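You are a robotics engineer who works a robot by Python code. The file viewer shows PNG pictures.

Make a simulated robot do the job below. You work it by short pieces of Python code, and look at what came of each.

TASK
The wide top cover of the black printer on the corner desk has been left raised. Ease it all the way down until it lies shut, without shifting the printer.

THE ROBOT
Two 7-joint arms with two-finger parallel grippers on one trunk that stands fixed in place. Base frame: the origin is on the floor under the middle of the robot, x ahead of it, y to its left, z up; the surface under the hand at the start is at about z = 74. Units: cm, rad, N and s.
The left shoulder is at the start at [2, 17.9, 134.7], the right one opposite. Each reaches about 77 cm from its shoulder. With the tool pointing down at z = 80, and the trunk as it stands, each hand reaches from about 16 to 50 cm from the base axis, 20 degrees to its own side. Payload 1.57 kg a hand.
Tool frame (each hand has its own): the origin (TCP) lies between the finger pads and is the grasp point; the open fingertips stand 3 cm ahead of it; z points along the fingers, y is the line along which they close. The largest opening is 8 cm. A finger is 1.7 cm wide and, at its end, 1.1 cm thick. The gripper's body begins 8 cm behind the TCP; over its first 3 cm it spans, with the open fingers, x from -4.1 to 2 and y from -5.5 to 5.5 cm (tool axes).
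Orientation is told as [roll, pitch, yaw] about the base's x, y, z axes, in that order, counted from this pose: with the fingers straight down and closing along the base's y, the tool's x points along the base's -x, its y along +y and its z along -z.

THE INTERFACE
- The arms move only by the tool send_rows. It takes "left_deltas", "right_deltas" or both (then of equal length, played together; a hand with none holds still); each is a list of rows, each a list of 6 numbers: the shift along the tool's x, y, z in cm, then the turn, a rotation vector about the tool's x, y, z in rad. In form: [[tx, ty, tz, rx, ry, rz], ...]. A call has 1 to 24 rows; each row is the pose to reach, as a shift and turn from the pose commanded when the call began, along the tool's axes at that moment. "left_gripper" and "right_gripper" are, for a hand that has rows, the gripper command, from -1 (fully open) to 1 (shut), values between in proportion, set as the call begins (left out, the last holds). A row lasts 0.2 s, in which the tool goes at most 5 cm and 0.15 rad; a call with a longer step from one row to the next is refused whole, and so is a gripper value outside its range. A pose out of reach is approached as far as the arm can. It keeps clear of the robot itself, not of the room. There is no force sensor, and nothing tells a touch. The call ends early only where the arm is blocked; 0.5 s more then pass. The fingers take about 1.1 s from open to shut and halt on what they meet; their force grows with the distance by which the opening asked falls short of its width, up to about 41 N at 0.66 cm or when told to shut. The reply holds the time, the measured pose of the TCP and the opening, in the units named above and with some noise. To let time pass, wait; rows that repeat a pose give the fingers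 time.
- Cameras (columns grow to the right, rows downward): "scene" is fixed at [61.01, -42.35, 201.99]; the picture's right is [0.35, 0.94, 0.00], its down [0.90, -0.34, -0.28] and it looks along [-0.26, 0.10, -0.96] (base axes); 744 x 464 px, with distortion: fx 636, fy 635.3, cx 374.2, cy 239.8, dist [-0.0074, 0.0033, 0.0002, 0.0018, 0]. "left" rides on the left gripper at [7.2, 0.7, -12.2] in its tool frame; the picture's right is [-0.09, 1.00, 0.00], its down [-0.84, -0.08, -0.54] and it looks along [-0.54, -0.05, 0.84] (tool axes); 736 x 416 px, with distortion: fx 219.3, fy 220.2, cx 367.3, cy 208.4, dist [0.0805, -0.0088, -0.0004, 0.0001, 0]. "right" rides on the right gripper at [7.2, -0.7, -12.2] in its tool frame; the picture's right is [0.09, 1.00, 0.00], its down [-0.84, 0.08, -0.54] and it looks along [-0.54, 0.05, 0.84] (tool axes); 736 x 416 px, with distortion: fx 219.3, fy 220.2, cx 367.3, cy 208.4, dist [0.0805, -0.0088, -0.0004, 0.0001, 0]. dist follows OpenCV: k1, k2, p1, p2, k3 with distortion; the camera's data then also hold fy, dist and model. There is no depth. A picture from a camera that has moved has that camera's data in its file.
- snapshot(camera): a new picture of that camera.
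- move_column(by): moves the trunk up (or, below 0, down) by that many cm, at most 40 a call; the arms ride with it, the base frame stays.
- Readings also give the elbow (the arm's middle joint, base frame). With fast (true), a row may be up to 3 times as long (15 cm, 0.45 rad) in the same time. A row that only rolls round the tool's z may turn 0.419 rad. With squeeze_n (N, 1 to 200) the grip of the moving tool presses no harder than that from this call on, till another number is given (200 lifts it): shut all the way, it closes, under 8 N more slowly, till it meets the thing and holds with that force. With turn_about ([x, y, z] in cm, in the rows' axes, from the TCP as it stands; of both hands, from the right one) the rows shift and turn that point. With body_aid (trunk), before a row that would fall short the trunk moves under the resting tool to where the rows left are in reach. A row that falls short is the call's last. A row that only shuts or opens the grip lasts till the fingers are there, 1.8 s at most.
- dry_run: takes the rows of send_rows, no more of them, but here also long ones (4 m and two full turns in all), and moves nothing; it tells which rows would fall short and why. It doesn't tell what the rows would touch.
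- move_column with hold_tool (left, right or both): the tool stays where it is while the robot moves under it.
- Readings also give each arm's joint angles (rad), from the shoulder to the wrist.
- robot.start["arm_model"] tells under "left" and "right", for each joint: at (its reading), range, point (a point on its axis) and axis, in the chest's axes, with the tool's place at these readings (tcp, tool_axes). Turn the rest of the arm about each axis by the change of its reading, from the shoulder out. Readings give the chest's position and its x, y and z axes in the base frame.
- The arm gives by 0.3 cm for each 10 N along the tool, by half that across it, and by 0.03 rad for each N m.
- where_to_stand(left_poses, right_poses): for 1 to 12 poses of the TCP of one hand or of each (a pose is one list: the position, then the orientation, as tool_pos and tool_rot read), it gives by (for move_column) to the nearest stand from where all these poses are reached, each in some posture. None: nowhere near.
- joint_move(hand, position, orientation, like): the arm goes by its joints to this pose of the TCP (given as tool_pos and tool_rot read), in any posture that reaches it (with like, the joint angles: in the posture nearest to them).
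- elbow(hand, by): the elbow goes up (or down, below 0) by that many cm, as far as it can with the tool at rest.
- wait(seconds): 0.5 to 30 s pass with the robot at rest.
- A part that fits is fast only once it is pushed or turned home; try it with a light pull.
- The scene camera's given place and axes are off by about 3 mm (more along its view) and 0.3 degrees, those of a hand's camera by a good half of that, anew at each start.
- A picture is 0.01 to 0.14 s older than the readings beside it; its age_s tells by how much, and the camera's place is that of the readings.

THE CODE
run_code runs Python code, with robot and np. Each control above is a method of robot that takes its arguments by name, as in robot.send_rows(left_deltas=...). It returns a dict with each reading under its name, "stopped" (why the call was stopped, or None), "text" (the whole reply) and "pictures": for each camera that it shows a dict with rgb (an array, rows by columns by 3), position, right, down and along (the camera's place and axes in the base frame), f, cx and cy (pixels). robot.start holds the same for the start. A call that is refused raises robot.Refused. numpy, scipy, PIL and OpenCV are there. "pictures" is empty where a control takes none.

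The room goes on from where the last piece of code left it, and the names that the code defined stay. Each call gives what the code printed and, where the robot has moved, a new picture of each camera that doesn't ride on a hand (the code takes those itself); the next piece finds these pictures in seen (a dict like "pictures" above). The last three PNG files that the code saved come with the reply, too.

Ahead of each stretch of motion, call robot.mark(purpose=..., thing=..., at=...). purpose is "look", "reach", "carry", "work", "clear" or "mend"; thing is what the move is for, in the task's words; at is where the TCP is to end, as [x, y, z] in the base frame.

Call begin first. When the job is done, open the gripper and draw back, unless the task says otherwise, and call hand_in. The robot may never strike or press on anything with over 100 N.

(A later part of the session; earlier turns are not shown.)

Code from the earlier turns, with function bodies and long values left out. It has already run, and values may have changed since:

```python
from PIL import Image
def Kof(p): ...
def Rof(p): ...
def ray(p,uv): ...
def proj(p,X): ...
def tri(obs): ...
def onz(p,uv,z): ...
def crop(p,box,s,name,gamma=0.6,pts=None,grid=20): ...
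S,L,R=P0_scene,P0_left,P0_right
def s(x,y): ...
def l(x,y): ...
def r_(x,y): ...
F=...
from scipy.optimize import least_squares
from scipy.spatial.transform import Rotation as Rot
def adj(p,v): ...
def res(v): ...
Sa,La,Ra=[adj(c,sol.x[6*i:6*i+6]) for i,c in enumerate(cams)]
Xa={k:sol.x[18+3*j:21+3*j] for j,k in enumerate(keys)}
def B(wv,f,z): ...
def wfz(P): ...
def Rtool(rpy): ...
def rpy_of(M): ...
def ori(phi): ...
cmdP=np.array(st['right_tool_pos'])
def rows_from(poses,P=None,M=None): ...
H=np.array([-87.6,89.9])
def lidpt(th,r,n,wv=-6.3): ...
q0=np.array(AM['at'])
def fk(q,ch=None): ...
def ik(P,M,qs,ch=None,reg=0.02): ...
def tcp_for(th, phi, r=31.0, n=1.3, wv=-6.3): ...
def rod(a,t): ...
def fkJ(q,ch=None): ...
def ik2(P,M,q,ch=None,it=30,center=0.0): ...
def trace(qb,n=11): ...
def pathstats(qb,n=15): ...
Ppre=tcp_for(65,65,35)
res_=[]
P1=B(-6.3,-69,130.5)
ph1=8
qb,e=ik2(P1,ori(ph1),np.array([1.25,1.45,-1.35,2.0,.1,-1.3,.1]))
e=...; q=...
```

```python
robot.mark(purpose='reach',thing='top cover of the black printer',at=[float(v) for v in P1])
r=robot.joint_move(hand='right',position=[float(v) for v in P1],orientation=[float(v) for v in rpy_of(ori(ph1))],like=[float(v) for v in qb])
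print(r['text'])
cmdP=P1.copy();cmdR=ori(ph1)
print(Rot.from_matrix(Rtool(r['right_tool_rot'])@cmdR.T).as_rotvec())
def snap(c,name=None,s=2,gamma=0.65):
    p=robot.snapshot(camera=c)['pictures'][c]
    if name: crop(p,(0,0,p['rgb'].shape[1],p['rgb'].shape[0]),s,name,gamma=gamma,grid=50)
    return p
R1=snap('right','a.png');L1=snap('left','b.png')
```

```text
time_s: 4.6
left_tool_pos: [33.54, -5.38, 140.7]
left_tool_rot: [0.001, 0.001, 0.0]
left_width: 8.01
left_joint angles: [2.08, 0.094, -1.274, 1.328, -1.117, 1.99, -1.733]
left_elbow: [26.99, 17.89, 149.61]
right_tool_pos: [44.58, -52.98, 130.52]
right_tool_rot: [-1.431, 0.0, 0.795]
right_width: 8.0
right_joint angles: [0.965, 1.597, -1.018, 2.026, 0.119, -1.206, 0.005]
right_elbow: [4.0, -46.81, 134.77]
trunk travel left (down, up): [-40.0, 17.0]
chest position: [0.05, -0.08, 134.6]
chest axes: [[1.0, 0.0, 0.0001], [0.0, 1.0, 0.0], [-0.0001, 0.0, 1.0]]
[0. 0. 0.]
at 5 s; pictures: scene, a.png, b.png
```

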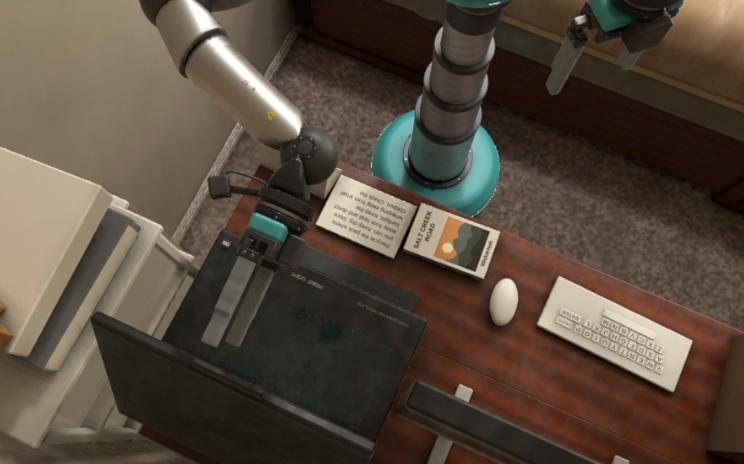

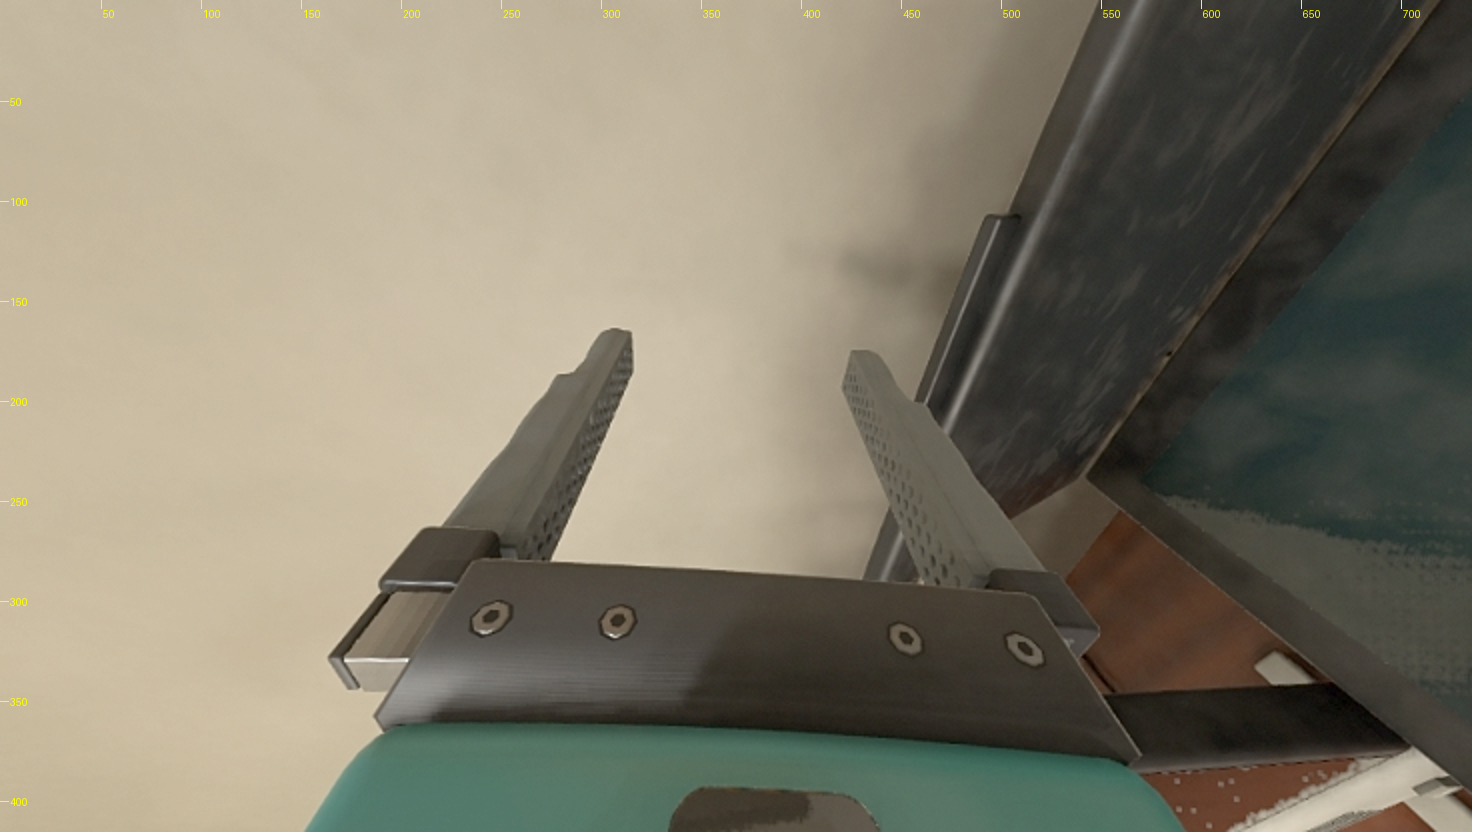

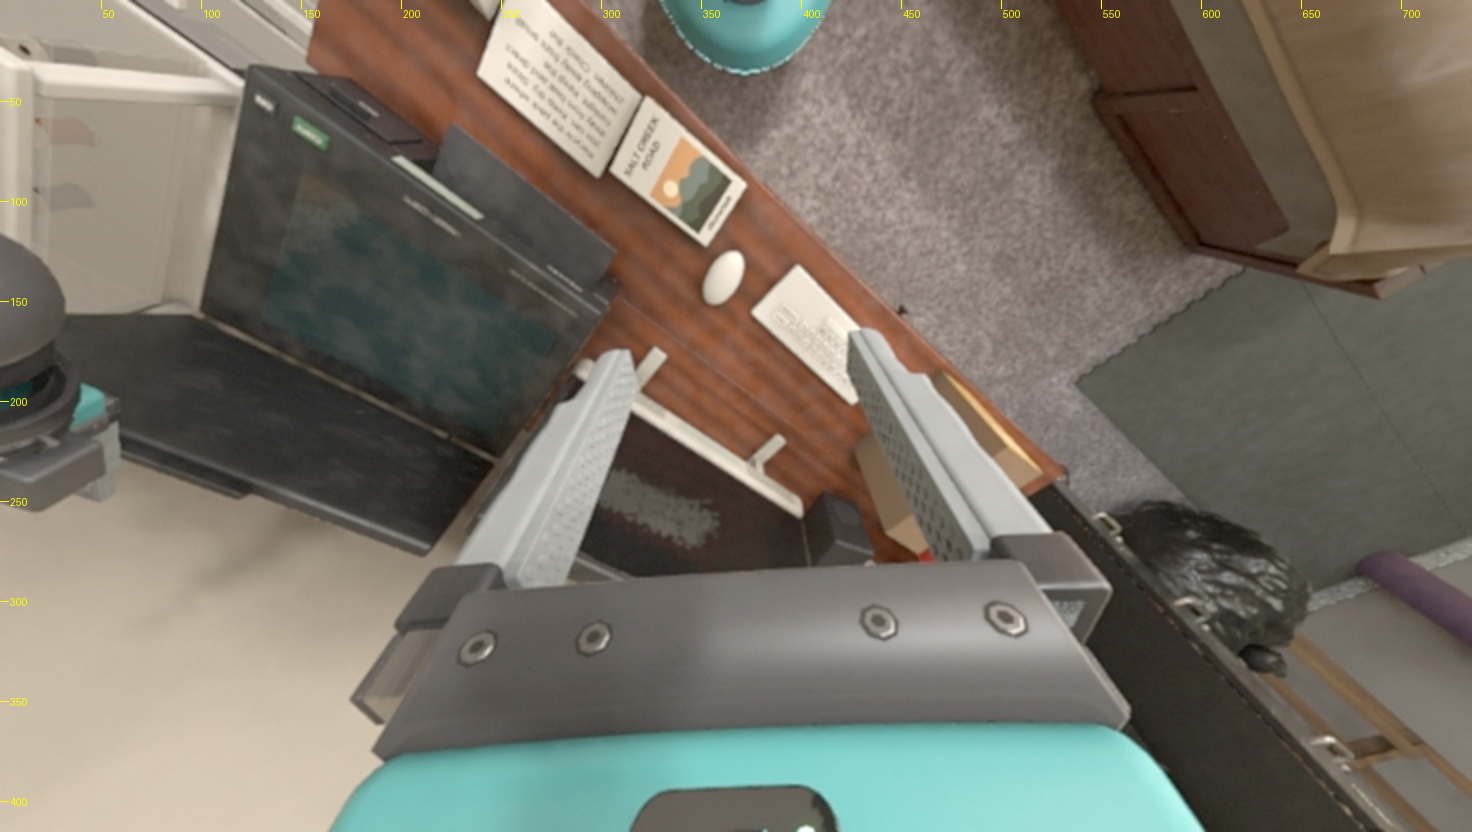

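```python
print(R1['position'],wfz(R1['position']))
pp=proj(R1,np.array([Xa[k] for k in ['tabR','tabL','backL','lidbotL','lid_in_L','lid_out_L']]));print(pp)
crop(R1,(440,60,580,260),6,'a.png',pts=pp,grid=10)
crop(R1,(500,130,660,300),6,'b.png',pts=pp,grid=10,gamma=0.5)
for (p0,p1) in ((65,0),(65,12),(65,20)):
    poses=[(Ppre,ori(p0))]+[(tcp_for(t,p),ori(p)) for t,p in zip(np.linspace(65,0,14),np.linspace(p0,p1,14))]+[(tcp_for(0,p1,35),ori(p1))]
    print(p0,p1,robot.dry_run(right_deltas=rows_from(poses))['text'])
```

```text
[ 30.95 -49.65 132.82] [-13.5  -56.93 132.82]
[[495.04 108.01]
 [455.62 208.05]
 [542.73 240.49]
 [538.15 239.08]
 [437.37 300.7 ]
 [431.28 293.9 ]]
65 0 every row is in reach
65 12 every row is in reach
65 20 every row is in reach
at 5 s; pictures: scene, a.png, b.png
```

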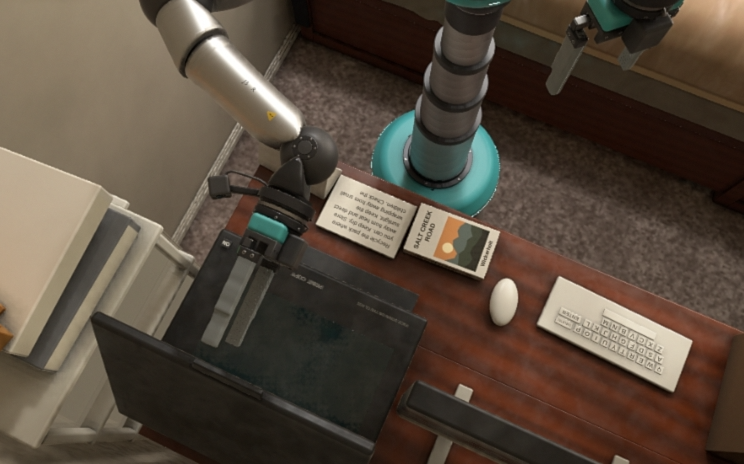

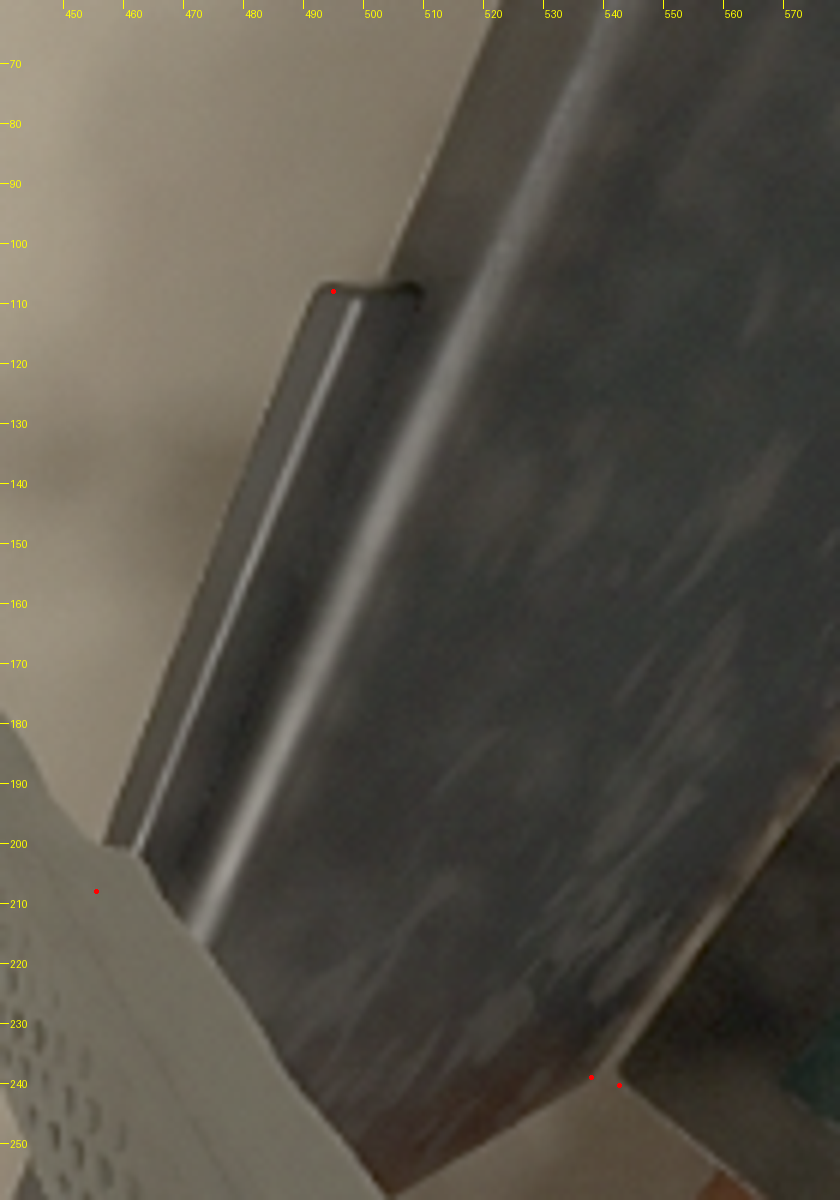

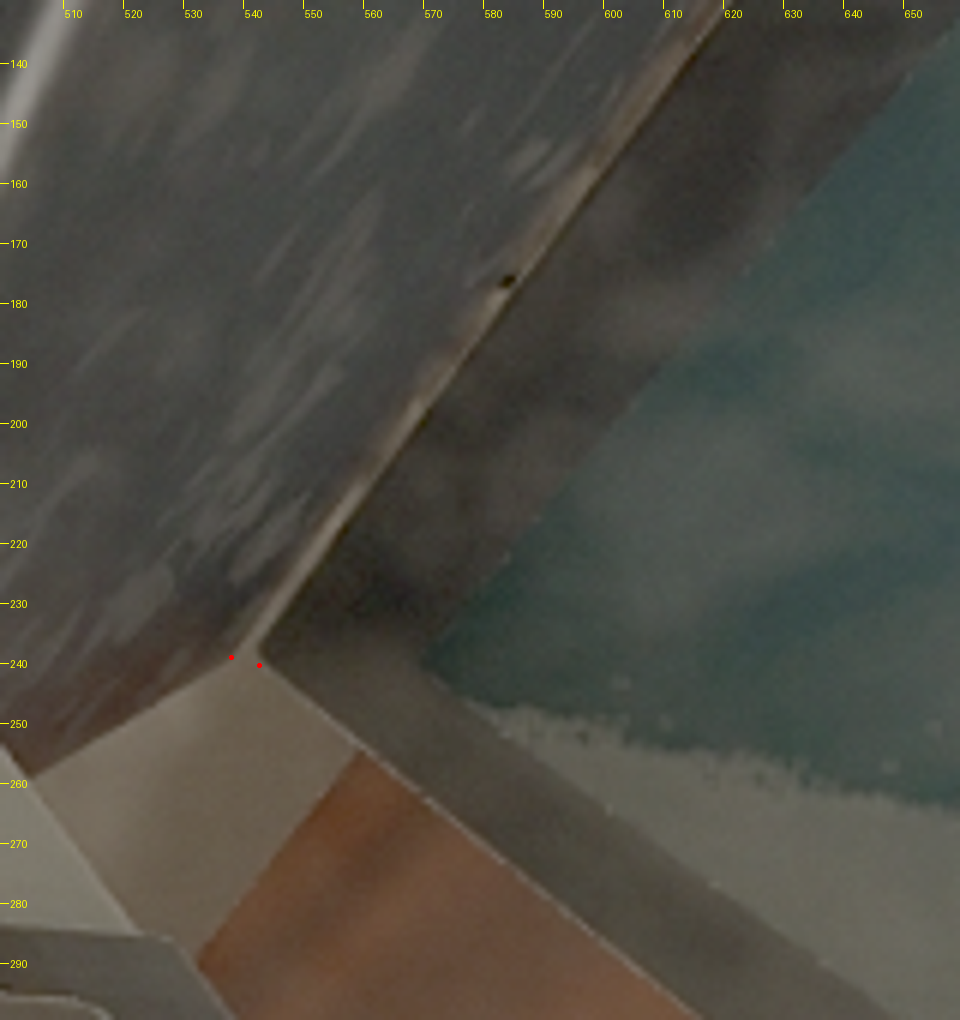

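```python
def send(poses,grip=None,**kw):
    global cmdP,cmdR
    rows=rows_from(poses)
    if grip is not None: kw['right_gripper']=float(grip)
    r=robot.send_rows(right_deltas=rows,**kw)
    cmdP,cmdR=poses[-1][0].copy(),poses[-1][1].copy()
    print('stopped',r['stopped'],'t',r['time_s'],'width',r['right_width'],'pos err wfz',wfz(np.array(r['right_tool_pos'])-cmdP),'rot err',np.round(wfz(Rot.from_matrix(Rtool(r['right_tool_rot'])@cmdR.T).as_rotvec())*57.3,2),'q',r['right_joint angles'],'chest',r['chest position'])
    if r['stopped']:print(r['text'])
    return r
def ease(n): 
    a=np.linspace(0,1,n+1)[1:];return 0.4*a+0.6*(3*a*a-2*a**3)
Ppre=tcp_for(65,65,34.3)
poses=[(P1+(Ppre-P1)*a,ori(ph1+(65-ph1)*a)) for a in ease(10)]
robot.mark(purpose='reach',thing='top cover of the black printer',at=[float(v) for v in Ppre])
r=send(poses,grip=0.2)
R2=snap('right','a.png');S2=snap('scene')
crop(R2,(310,60,450,260),6,'b.png',pts=proj(R2,np.array([Xa[k] for k in ['tabR','tabL','backL','lidbotL','lid_in_L','lid_out_L']])),grid=10)
```

```text
stopped None t 7.0 width 3.22 pos err wfz [-0.02 -0.04 -0.02] rot err [ 0.42 -0.17  0.33] q [1.363, 1.11, -0.838, 1.059, 0.958, -1.627, -1.016] chest [0.08, -0.08, 134.6]
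at 7 s; pictures: scene, a.png, b.png
```

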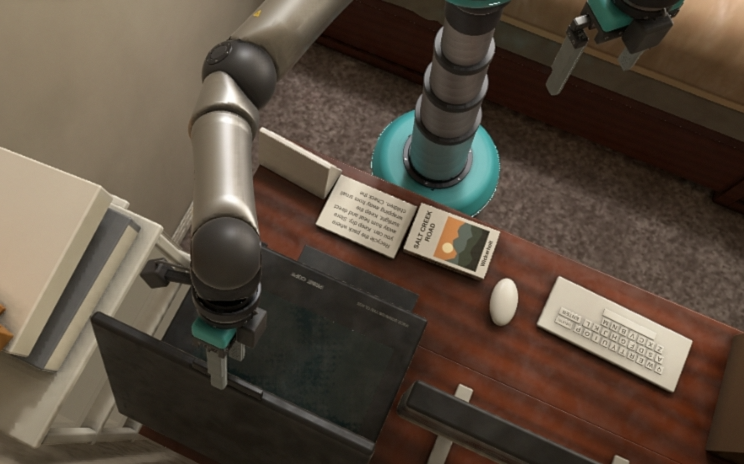

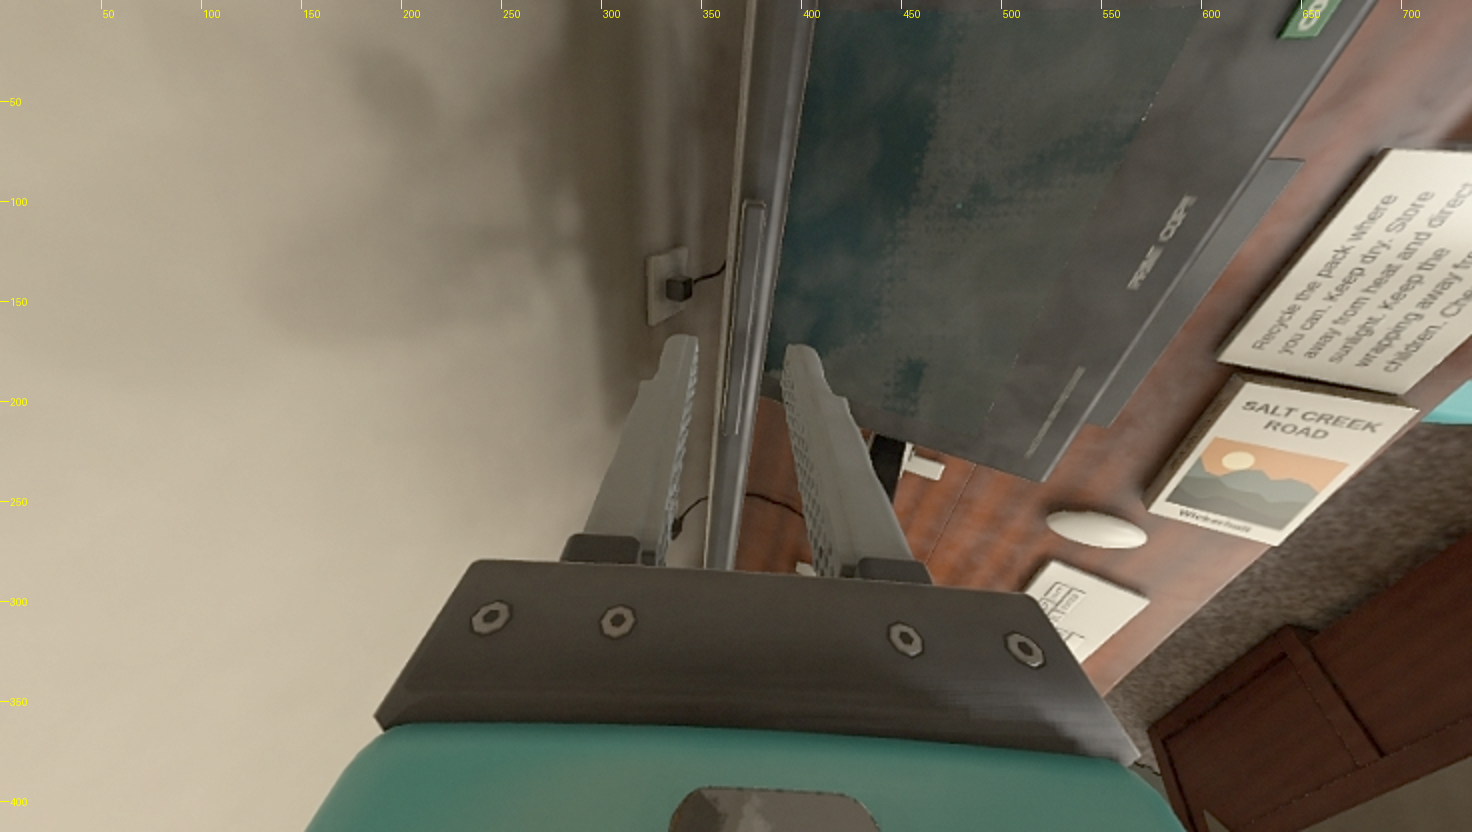

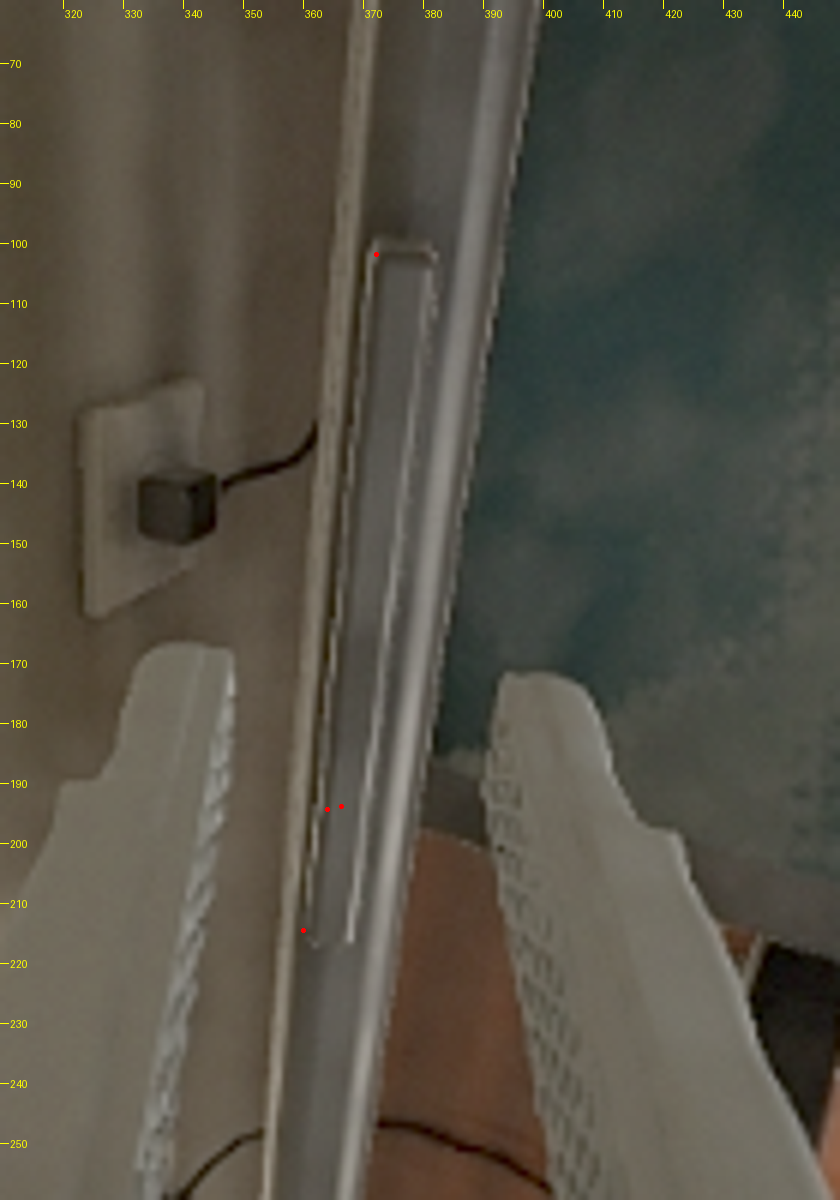

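```python
crop(R2,(480,0,736,280),4,'a.png',grid=20)
crop(R1,(480,200,736,416),5,'b.png',grid=20)
crop(S,(80,300,260,464),7,'c.png',grid=20,gamma=0.5)
print(wfz(R2['position']),wfz(S['position']),wfz(L['position']),wfz(R['position']))
```

```text
[-13.49 -68.56 135.49] [ 12.84 -73.15 201.99] [ 15.17 -22.08 152.87] [-11.34 -35.01 151.38]
at 7 s; pictures: a.png, b.png, c.png
```

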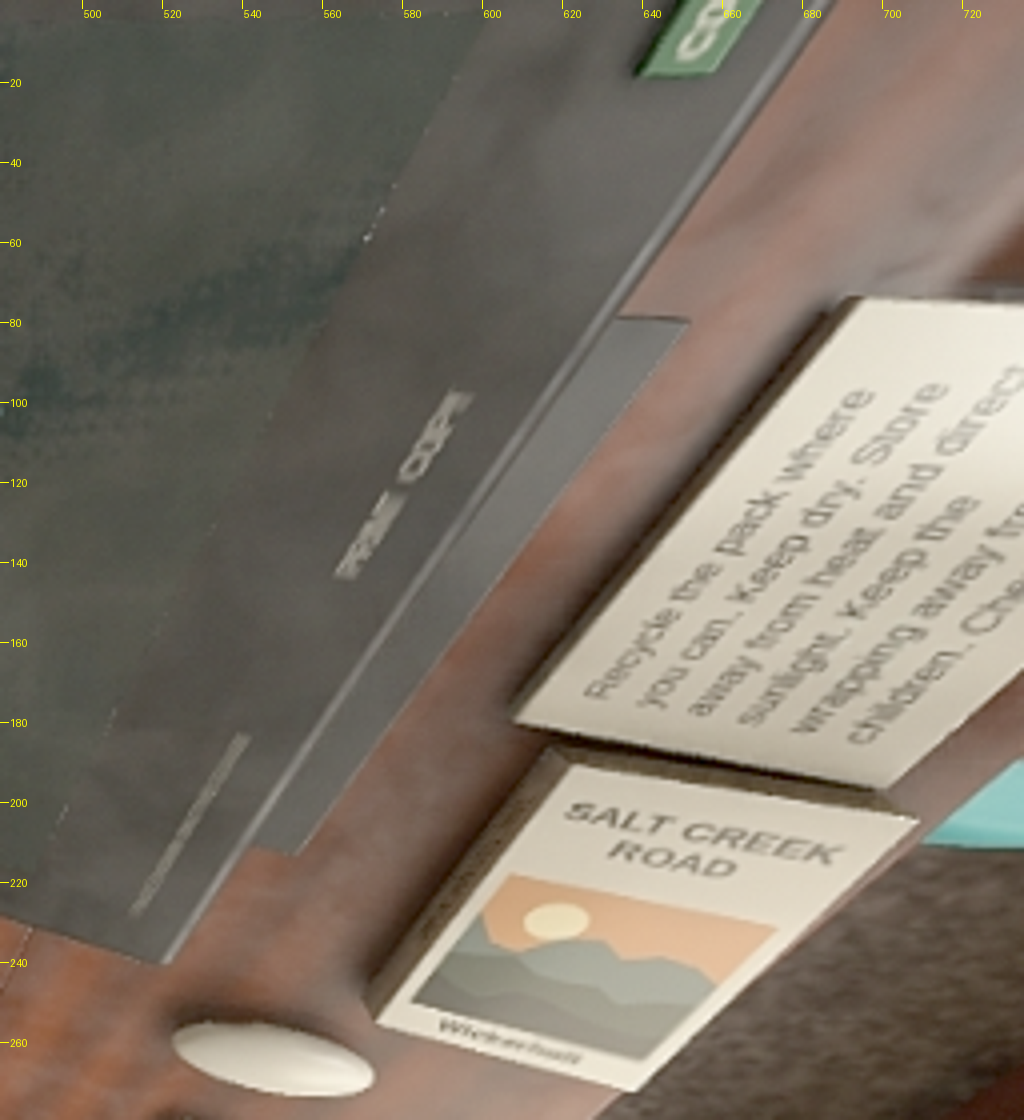

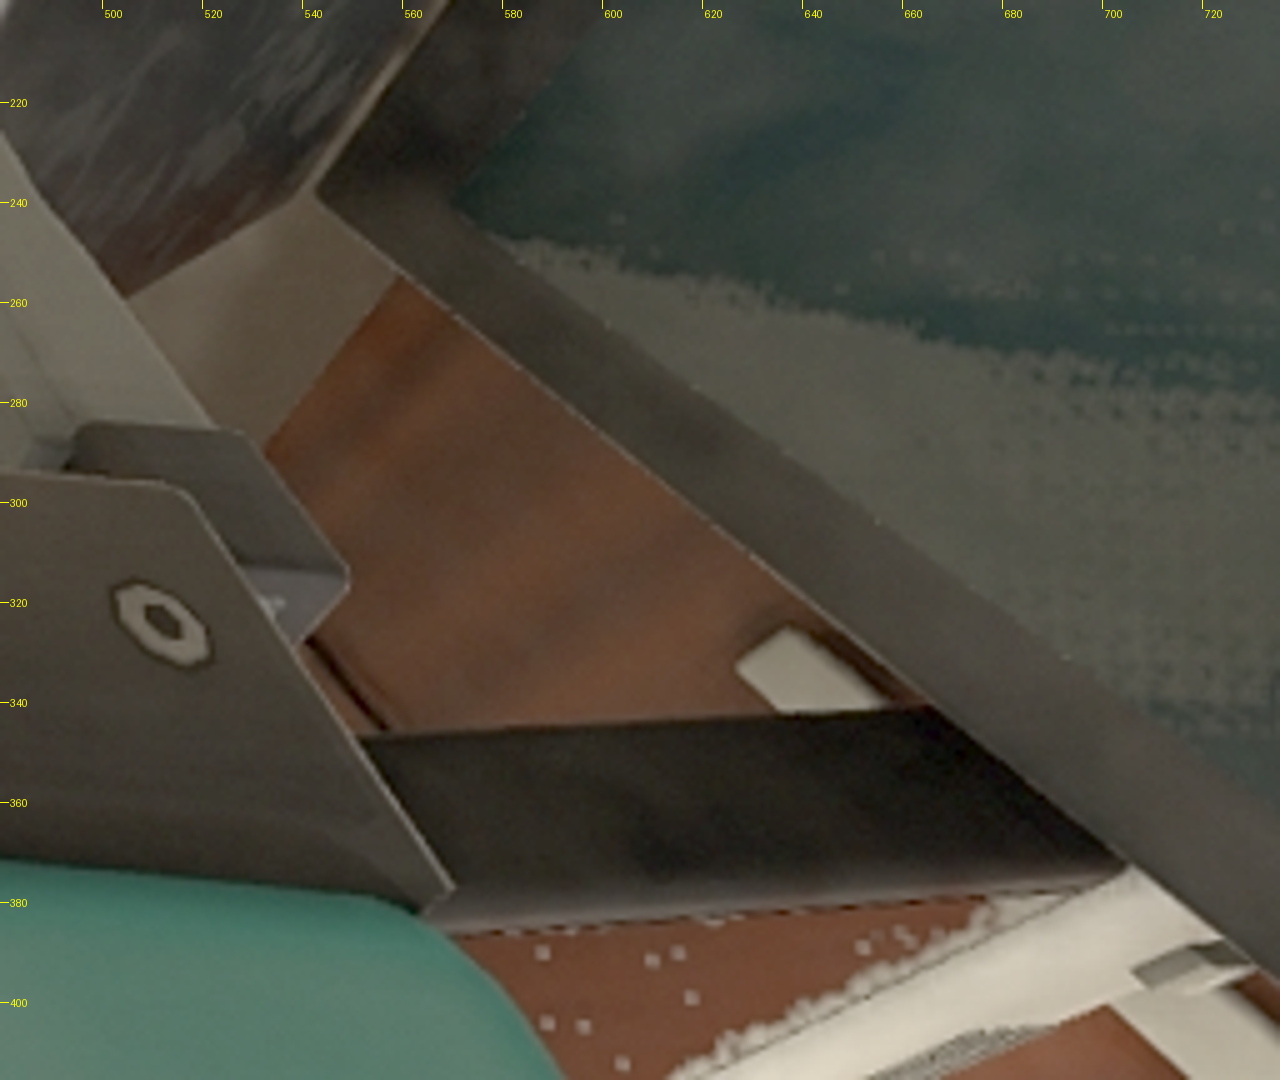

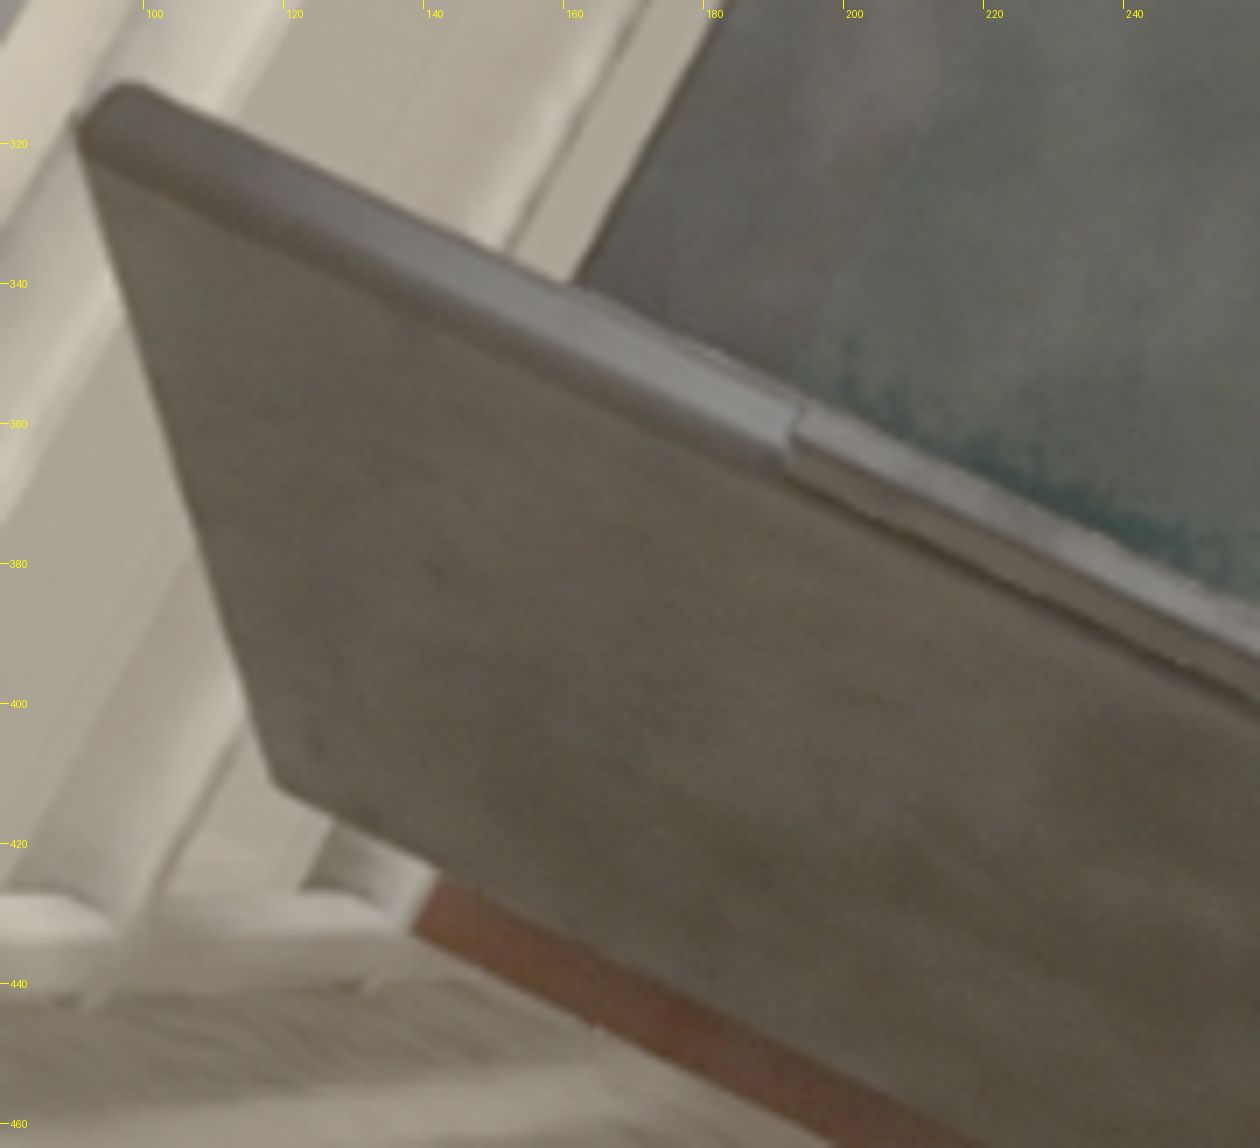

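```python
def r2(x,y): return (R2,(480+x/4-.5,y/4-.5))
F2={k:list(v) for k,v in F.items() if k not in('tabR','tabL','lid_in_R','lid_out_R','lid_in_L','lid_out_L','lidbotR','lidbotL')}
F2['frontL'].append(r2(166,965));F2['paper'].append(r2(843,296));F2['paper2'].append(r2(513,720))
F2['tray'].append(r2(690,320));F2['tray2'].append(r2(297,855));F2['backL'].append((R1,(542.3,238.3)))
F2['pcY']=[s(846,257),l(808,316),r_(925,328),r2(460,394)]
F2['pcP']=[s(972,310),l(917,391),r_(996,403),r2(343,578)]
F2['t1']=[s(1108,374),l(1018,460),r_(1062,478),r2(244,735)]
F2['t2']=[s(1314,465),l(1154,552),r_(1151,573),r2(134,915)]
F2['tabRo']=[(S,(192.7,361.5)),(R1,(493,107.5)),(R2,(371.5,102)),(L,(45.8,222.2))]
def camadj(p,v):
    # v in the camera's own axes
    Rc=Rof(p).T
    return adj(p,np.r_[Rc@v[:3],Rc@v[3:6]])
grp={id(S):0,id(L):1,id(R):2,id(R1):2,id(R2):2}
keys2=list(F2)
def res2(v,show=False):
    out=[]
    cs={id(c):camadj(c,v[6*grp[id(c)]:6*grp[id(c)]+6]) for c in (S,L,R,R1,R2)}
    for j,k in enumerate(keys2):
        P=v[18+3*j:21+3*j]
        e=[proj(cs[id(p)],P)[0]-uv for p,uv in F2[k]]
        if show:print(k,wfz(P),np.round(e,1).tolist())
        out+=list(np.ravel(e)/0.5)
    sg=np.array([.3,.3,.45,.005,.005,.005]+[.17,.17,.22,.003,.003,.003]*2)
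    return np.r_[out,v[:18]/sg]
v0=np.r_[np.zeros(18),np.concatenate([tri(F2[k])[0] for k in keys2])]
sol2=least_squares(res2,v0,loss='soft_l1');res2(sol2.x,True)
print(np.round(sol2.x[:18].reshape(3,6)*[1,1,1,57.3,57.3,57.3],2))
CV={'scene':sol2.x[:6],'left':sol2.x[6:12],'right':sol2.x[12:18]}
Sb,Lb,Rb,R1b,R2b=camadj(S,CV['scene']),camadj(L,CV['left']),camadj(R,CV['right']),camadj(R1,CV['right']),camadj(R2,CV['right'])
# cross-section rays, in cover coordinates (r along the cover, n normal to it)
def rn(P,th=65):
    t=np.radians(th);a=wfz(P)[1:]-H;return np.array([a[0]*np.cos(t)+a[1]*np.sin(t),-a[0]*np.sin(t)+a[1]*np.cos(t)])
from PIL import ImageDraw
def section(rays,c,name,span=6,th=65):
    N=900;k=N/span;im=Image.new('RGB',(N,N),'white');d=ImageDraw.Draw(im)
    T=lambda a:((a[0]-c[0])*k+N/2,N/2-(a[1]-c[1])*k)
    for g in np.arange(np.floor(c[0]-span/2),c[0]+span/2,.5):d.line([T((g,-99)),T((g,99))],fill='#ddd');d.text((T((g,0))[0]+2,2),'%.1f'%g,fill='black')
    for g in np.arange(np.floor(c[1]-span/2),c[1]+span/2,.5):d.line([T((-99,g)),T((99,g))],fill='#ddd');d.text((2,T((0,g))[1]),'%.1f'%g,fill='black')
    for i,(nm,p,uv,col) in enumerate(rays):
        o,dd=ray(p,uv);a=rn(o,th);b=rn(o+dd*150,th);d.line([T(a),T(b)],fill=col,width=1)
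        u=(b-a)/np.linalg.norm(b-a);m=a+u*((np.array(c)-a)@u+span*(-.42+.04*(i%5)));d.text(T(m),nm,fill=col)
    im.save(name)
rays=[('R2 lid out',R2b,(362.4,130),'red'),('R2 lid in',R2b,(389.2,130),'red'),('R2 tab out',R2b,(367.8,130),'orange'),('R2 tab in',R2b,(378.8,130),'orange'),
('R1 tab tip',R1b,(482.6,130),'blue'),('R1 lid out',R1b,(514.2,80),'blue'),('R1 tab base',R1b,(510,108),'blue'),('R1 tab hl',R1b,(490.3,130),'cyan'),('R1 lid hl',R1b,(511,120),'cyan'),
('S lid in',Sb,(160,340.5),'green'),('S tab in',Sb,(230,374.5),'green'),('S tab corner',Sb,(230,379.2),'green'),('S tab base',Sb,(230,386),'green'),
('L tab tip',Lb,(80,235.7),'purple'),('L lid',Lb,(40,215.3),'purple')]
section(rays,(31,1),'a.png',span=5)
rays2=[('S back',Sb,(130,418.3),'green'),('R1 lid',R1b,(566,199),'blue'),('R1 body',R1b,(569.5,199.5),'cyan'),('L lid',Lb,(160,188),'purple'),('L body',Lb,(161,185.5),'magenta'),('R2 out',R2b,(362.4,130),'red'),('R lid',Rb,(215,176),'brown'),('R body',Rb,(216,174.5),'orange')]
section(rays2,(0,0),'b.png',span=6)
```

```text
copy [-20.73 -54.61  89.95] [[-0.0, -0.1], [0.0, 0.0], [-0.0, -0.0]]
on [-24.75 -54.68  90.15] [[0.2, 0.3], [-0.2, -0.1], [0.1, -0.1]]
frontR [-26.85 -52.35  89.42] [[-0.3, -0.3], [0.1, 0.1], [0.1, 0.1]]
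frontL [ 14.34 -52.44  89.45] [[-0.0, 0.2], [-0.3, -0.2], [0.2, -0.3], [-0.1, 0.3]]
backR [-27.13 -87.37  89.29] [[0.1, -0.3], [-0.1, 0.3]]
backL [ 14.02 -87.46  89.68] [[0.1, 0.0], [-0.5, 0.1], [0.1, 0.1]]
paper [-14.66 -40.75  74.  ] [[-0.1, 1.4], [1.8, 0.5], [0.0, 0.3], [0.5, -0.3]]
paper2 [  3.33 -40.66  74.73] [[0.0, -0.0], [0.0, 0.0], [-0.2, -0.1], [-0.0, 0.1]]
tray [-13.56 -46.61  79.57] [[0.0, -0.3], [-0.2, -0.6], [-0.2, -0.1], [-0.2, 0.3]]
tray2 [ 11.17 -46.69  79.51] [[-0.2, -0.2], [0.1, 0.3], [0.1, -0.3], [-0.2, 0.1]]
pcY [-11.24 -54.8   89.94] [[0.2, -0.4], [-0.0, 0.1], [0.0, 0.1], [-0.1, -0.3]]
pcP [ -4.95 -54.75  89.84] [[0.2, 0.2], [-0.2, -0.5], [-0.1, 0.1], [0.0, 0.0]]
t1 [  1.79 -54.83  89.9 ] [[0.0, -0.3], [0.0, 0.1], [-0.1, -0.1], [-0.2, -0.0]]
t2 [ 11.82 -54.82  89.77] [[0.1, 0.0], [-0.0, 0.1], [-0.1, 0.0], [0.1, -0.1]]
tabRo [-11.17 -75.3  119.72] [[-0.0, 0.2], [-0.0, -0.0], [0.2, -0.0], [-0.0, 0.2]]
[[ 0.16  0.05 -0.19  0.19  0.15 -0.3 ]
 [ 0.    0.07 -0.02 -0.14  0.01  0.08]
 [-0.01  0.06 -0.08 -0.07 -0.23 -0.05]]
at 7 s; pictures: a.png, b.png
```

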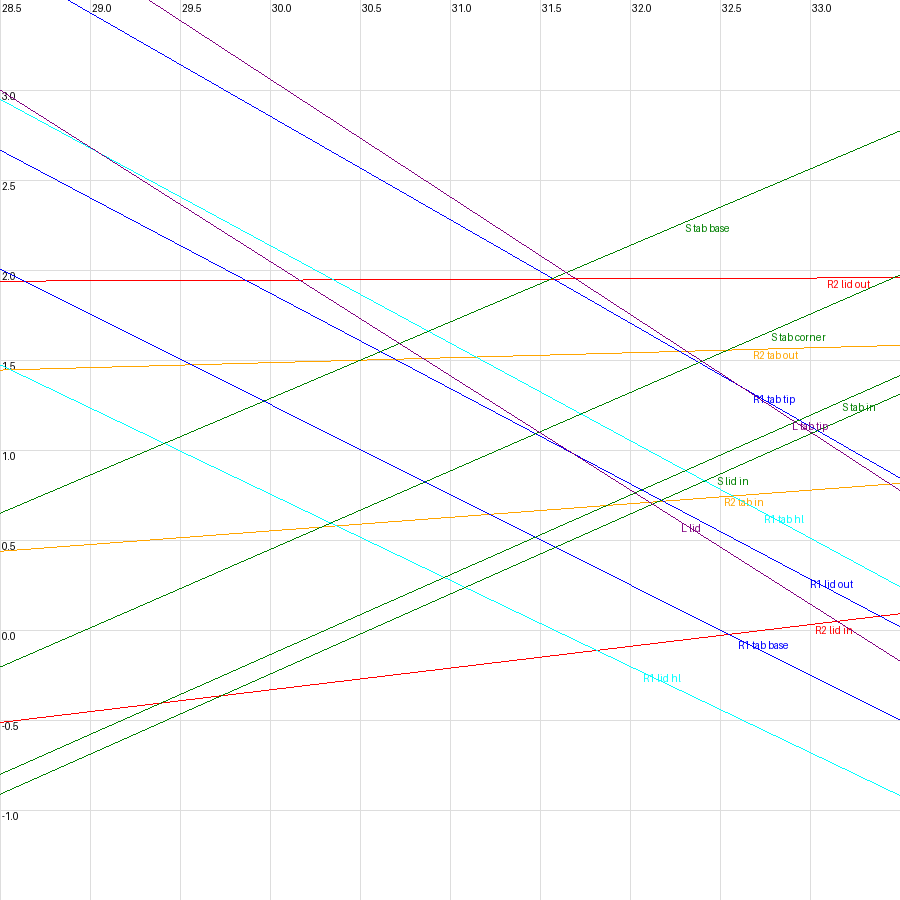

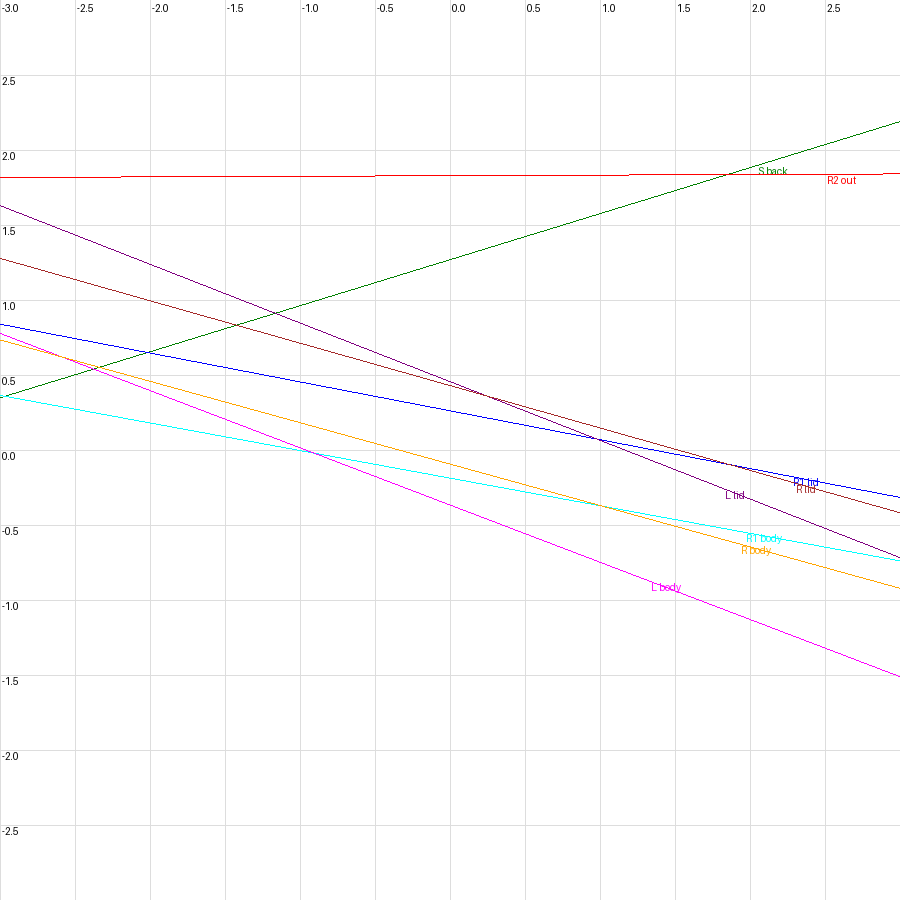

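```python
Mm=Rtool(r['right_tool_rot']);Pm=np.array(r['right_tool_pos'])
print('tips predicted',proj(R2b,np.array([Pm+Mm@np.array([x,y,3.]) for x in(-.4,.4) for y in(-1.61,1.61)])))
Pg=tcp_for(65,65,31.25,1.13)
robot.mark(purpose='reach',thing='top cover of the black printer',at=[float(v) for v in Pg])
P0=cmdP.copy()
r=send([(P0+(Pg-P0)*a,ori(65)) for a in ease(4)],grip=0.5)
R3=snap('right');S3=snap('scene');L3=snap('left')
R3b=camadj(R3,CV['right'])
tabpts=np.array([lidpt(65,rr,nn,ww) for ww in(-11.2,-1.3) for rr,nn in((32.45,.73),(32.45,1.53),(30.85,.73))])
crop(R3,(320,80,430,270),6,'a.png',pts=proj(R3b,tabpts),grid=10)
crop(S3,(160,320,290,420),8,'b.png',grid=10)
crop(L3,(0,170,180,290),6,'c.png',grid=10)
```

```text
tips predicted [[345.98 181.16]
 [387.72 184.63]
 [346.36 171.39]
 [389.22 175.04]]
stopped None t 8.0 width 2.01 pos err wfz [ 0.03  0.13 -0.04] rot err [0.19 0.23 0.21] q [1.312, 1.087, -0.845, 1.0, 0.949, -1.545, -1.033] chest [0.07, -0.08, 134.6]
at 8 s; pictures: scene, a.png, b.png, c.png
```

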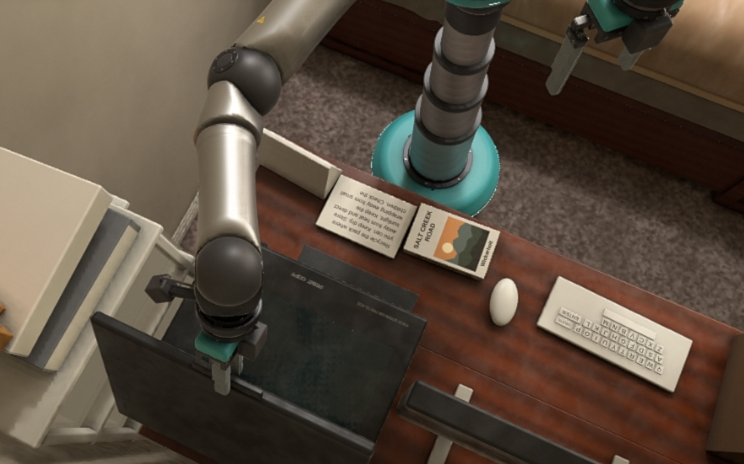

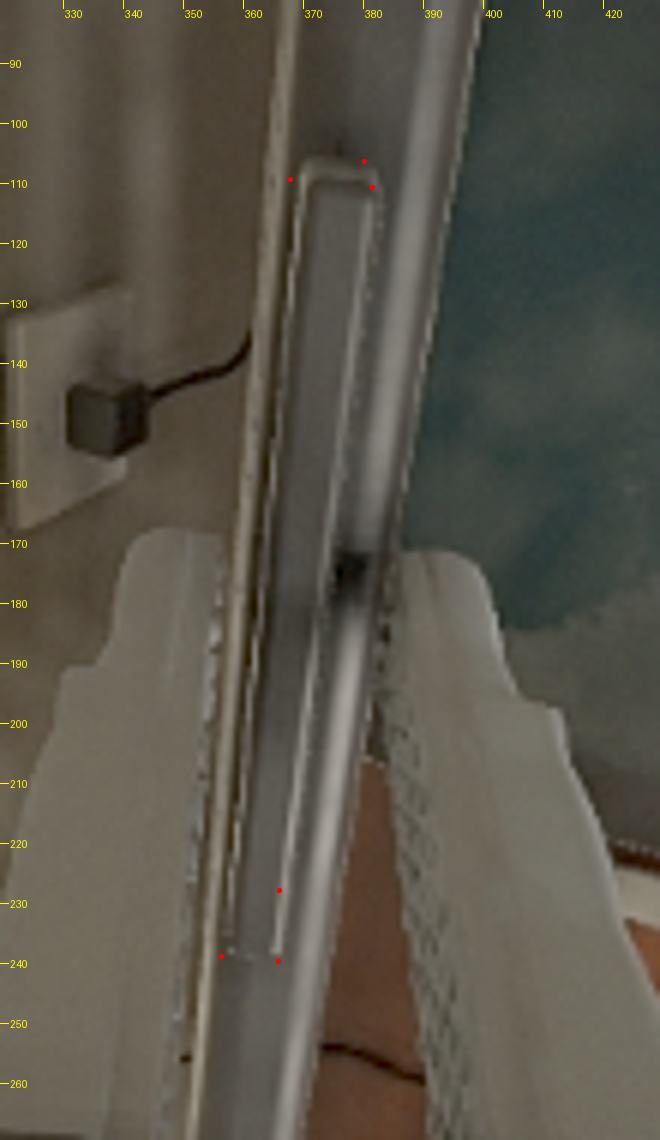

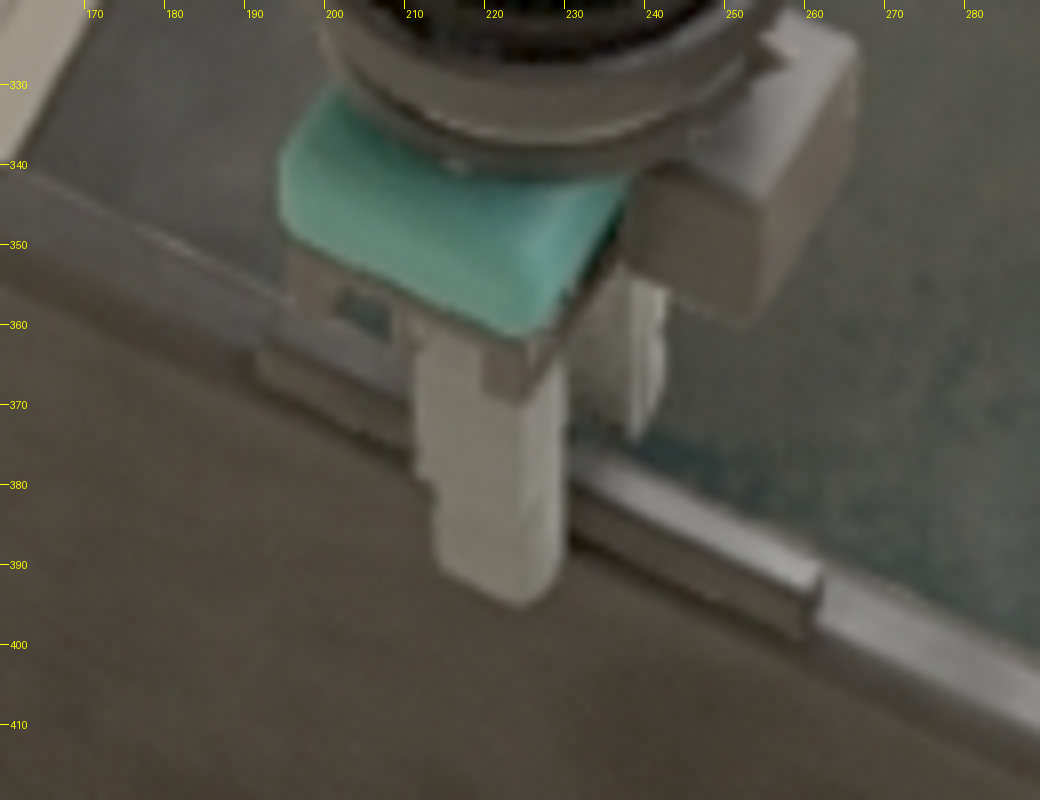

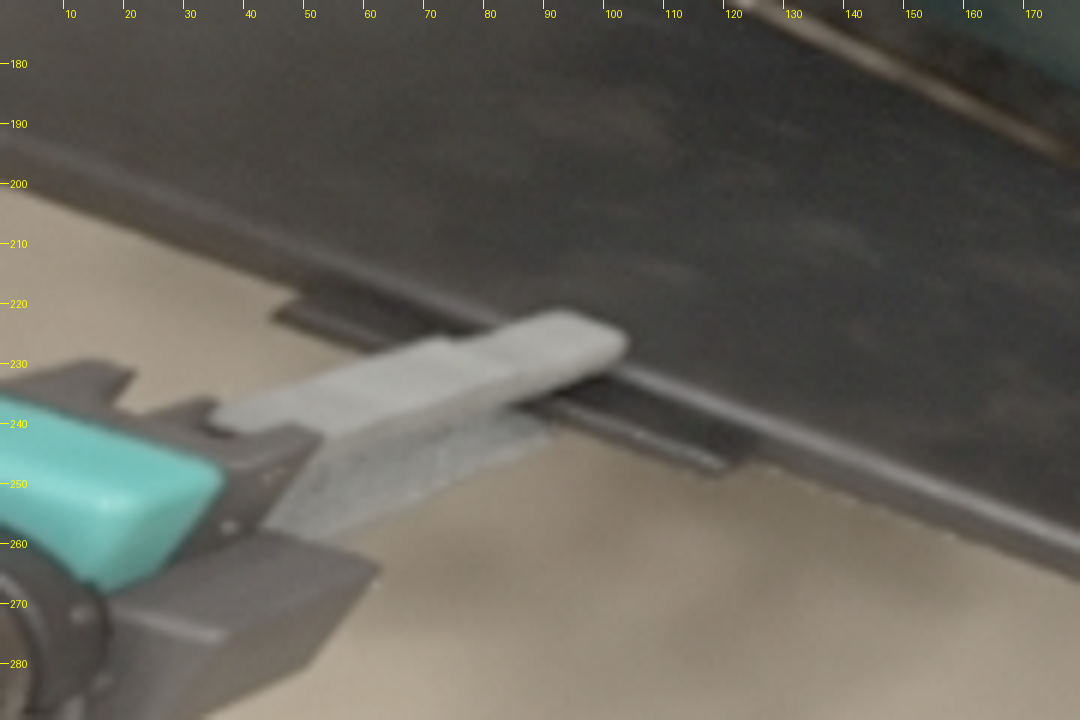

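```python
Hh=np.array([-87.8,90.4])
tip0=wfz(lidpt(65,31.25,1.13))[1:]
def pose(th,delta=0,dr=0,dn=0,Hh_=None):
    h=Hh if Hh_ is None else Hh_
    a=np.radians(th-65);v=tip0-h;t=np.radians(th)
    p=h+np.array([v[0]*np.cos(a)-v[1]*np.sin(a),v[0]*np.sin(a)+v[1]*np.cos(a)])+dr*np.array([np.cos(t),np.sin(t)])+dn*np.array([-np.sin(t),np.cos(t)])
    M=ori(th+delta);return B(-6.3,p[0],p[1])-3*M[:,2],M
poses=[pose(65-22*a) for a in ease(11)]
robot.mark(purpose='work',thing='top cover of the black printer',at=[float(v) for v in poses[-1][0]])
r=send(poses,grip=1-1.25/4)
R4=snap('right');S4=snap('scene');L4=snap('left')
def tabpred(th,h=None):
    h=Hh if h is None else h
    out=[];a=np.radians(th-65)
    for P in tabpts:
        c=wfz(P);v=c[1:]-h;p=h+np.array([v[0]*np.cos(a)-v[1]*np.sin(a),v[0]*np.sin(a)+v[1]*np.cos(a)]);out.append(B(c[0],*p))
    return np.array(out)
R4b=camadj(R4,CV['right']);print(proj(R4b,tabpred(43)))
crop(R4,(320,80,430,270),6,'a.png',pts=proj(R4b,tabpred(43)),grid=10)
crop(S4,(80,230,450,464),4,'b.png',pts=proj(Sb,tabpred(43)),grid=20)
crop(L4,(0,20,330,300),4,'c.png',pts=proj(Lb,tabpred(43)),grid=20)
```

```text
stopped None t 10.7 width 1.22 pos err wfz [0.11 0.05 0.01] rot err [-0.04  0.17  0.21] q [0.766, 1.567, -0.984, 2.0, 0.639, -1.178, -0.096] chest [0.05, -0.08, 134.6]
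[[383.48 110.75]
 [370.04 109.35]
 [382.11 106.18]
 [367.5  237.97]
 [358.07 237.25]
 [367.57 226.3 ]]
at 11 s; pictures: scene, a.png, b.png, c.png
```

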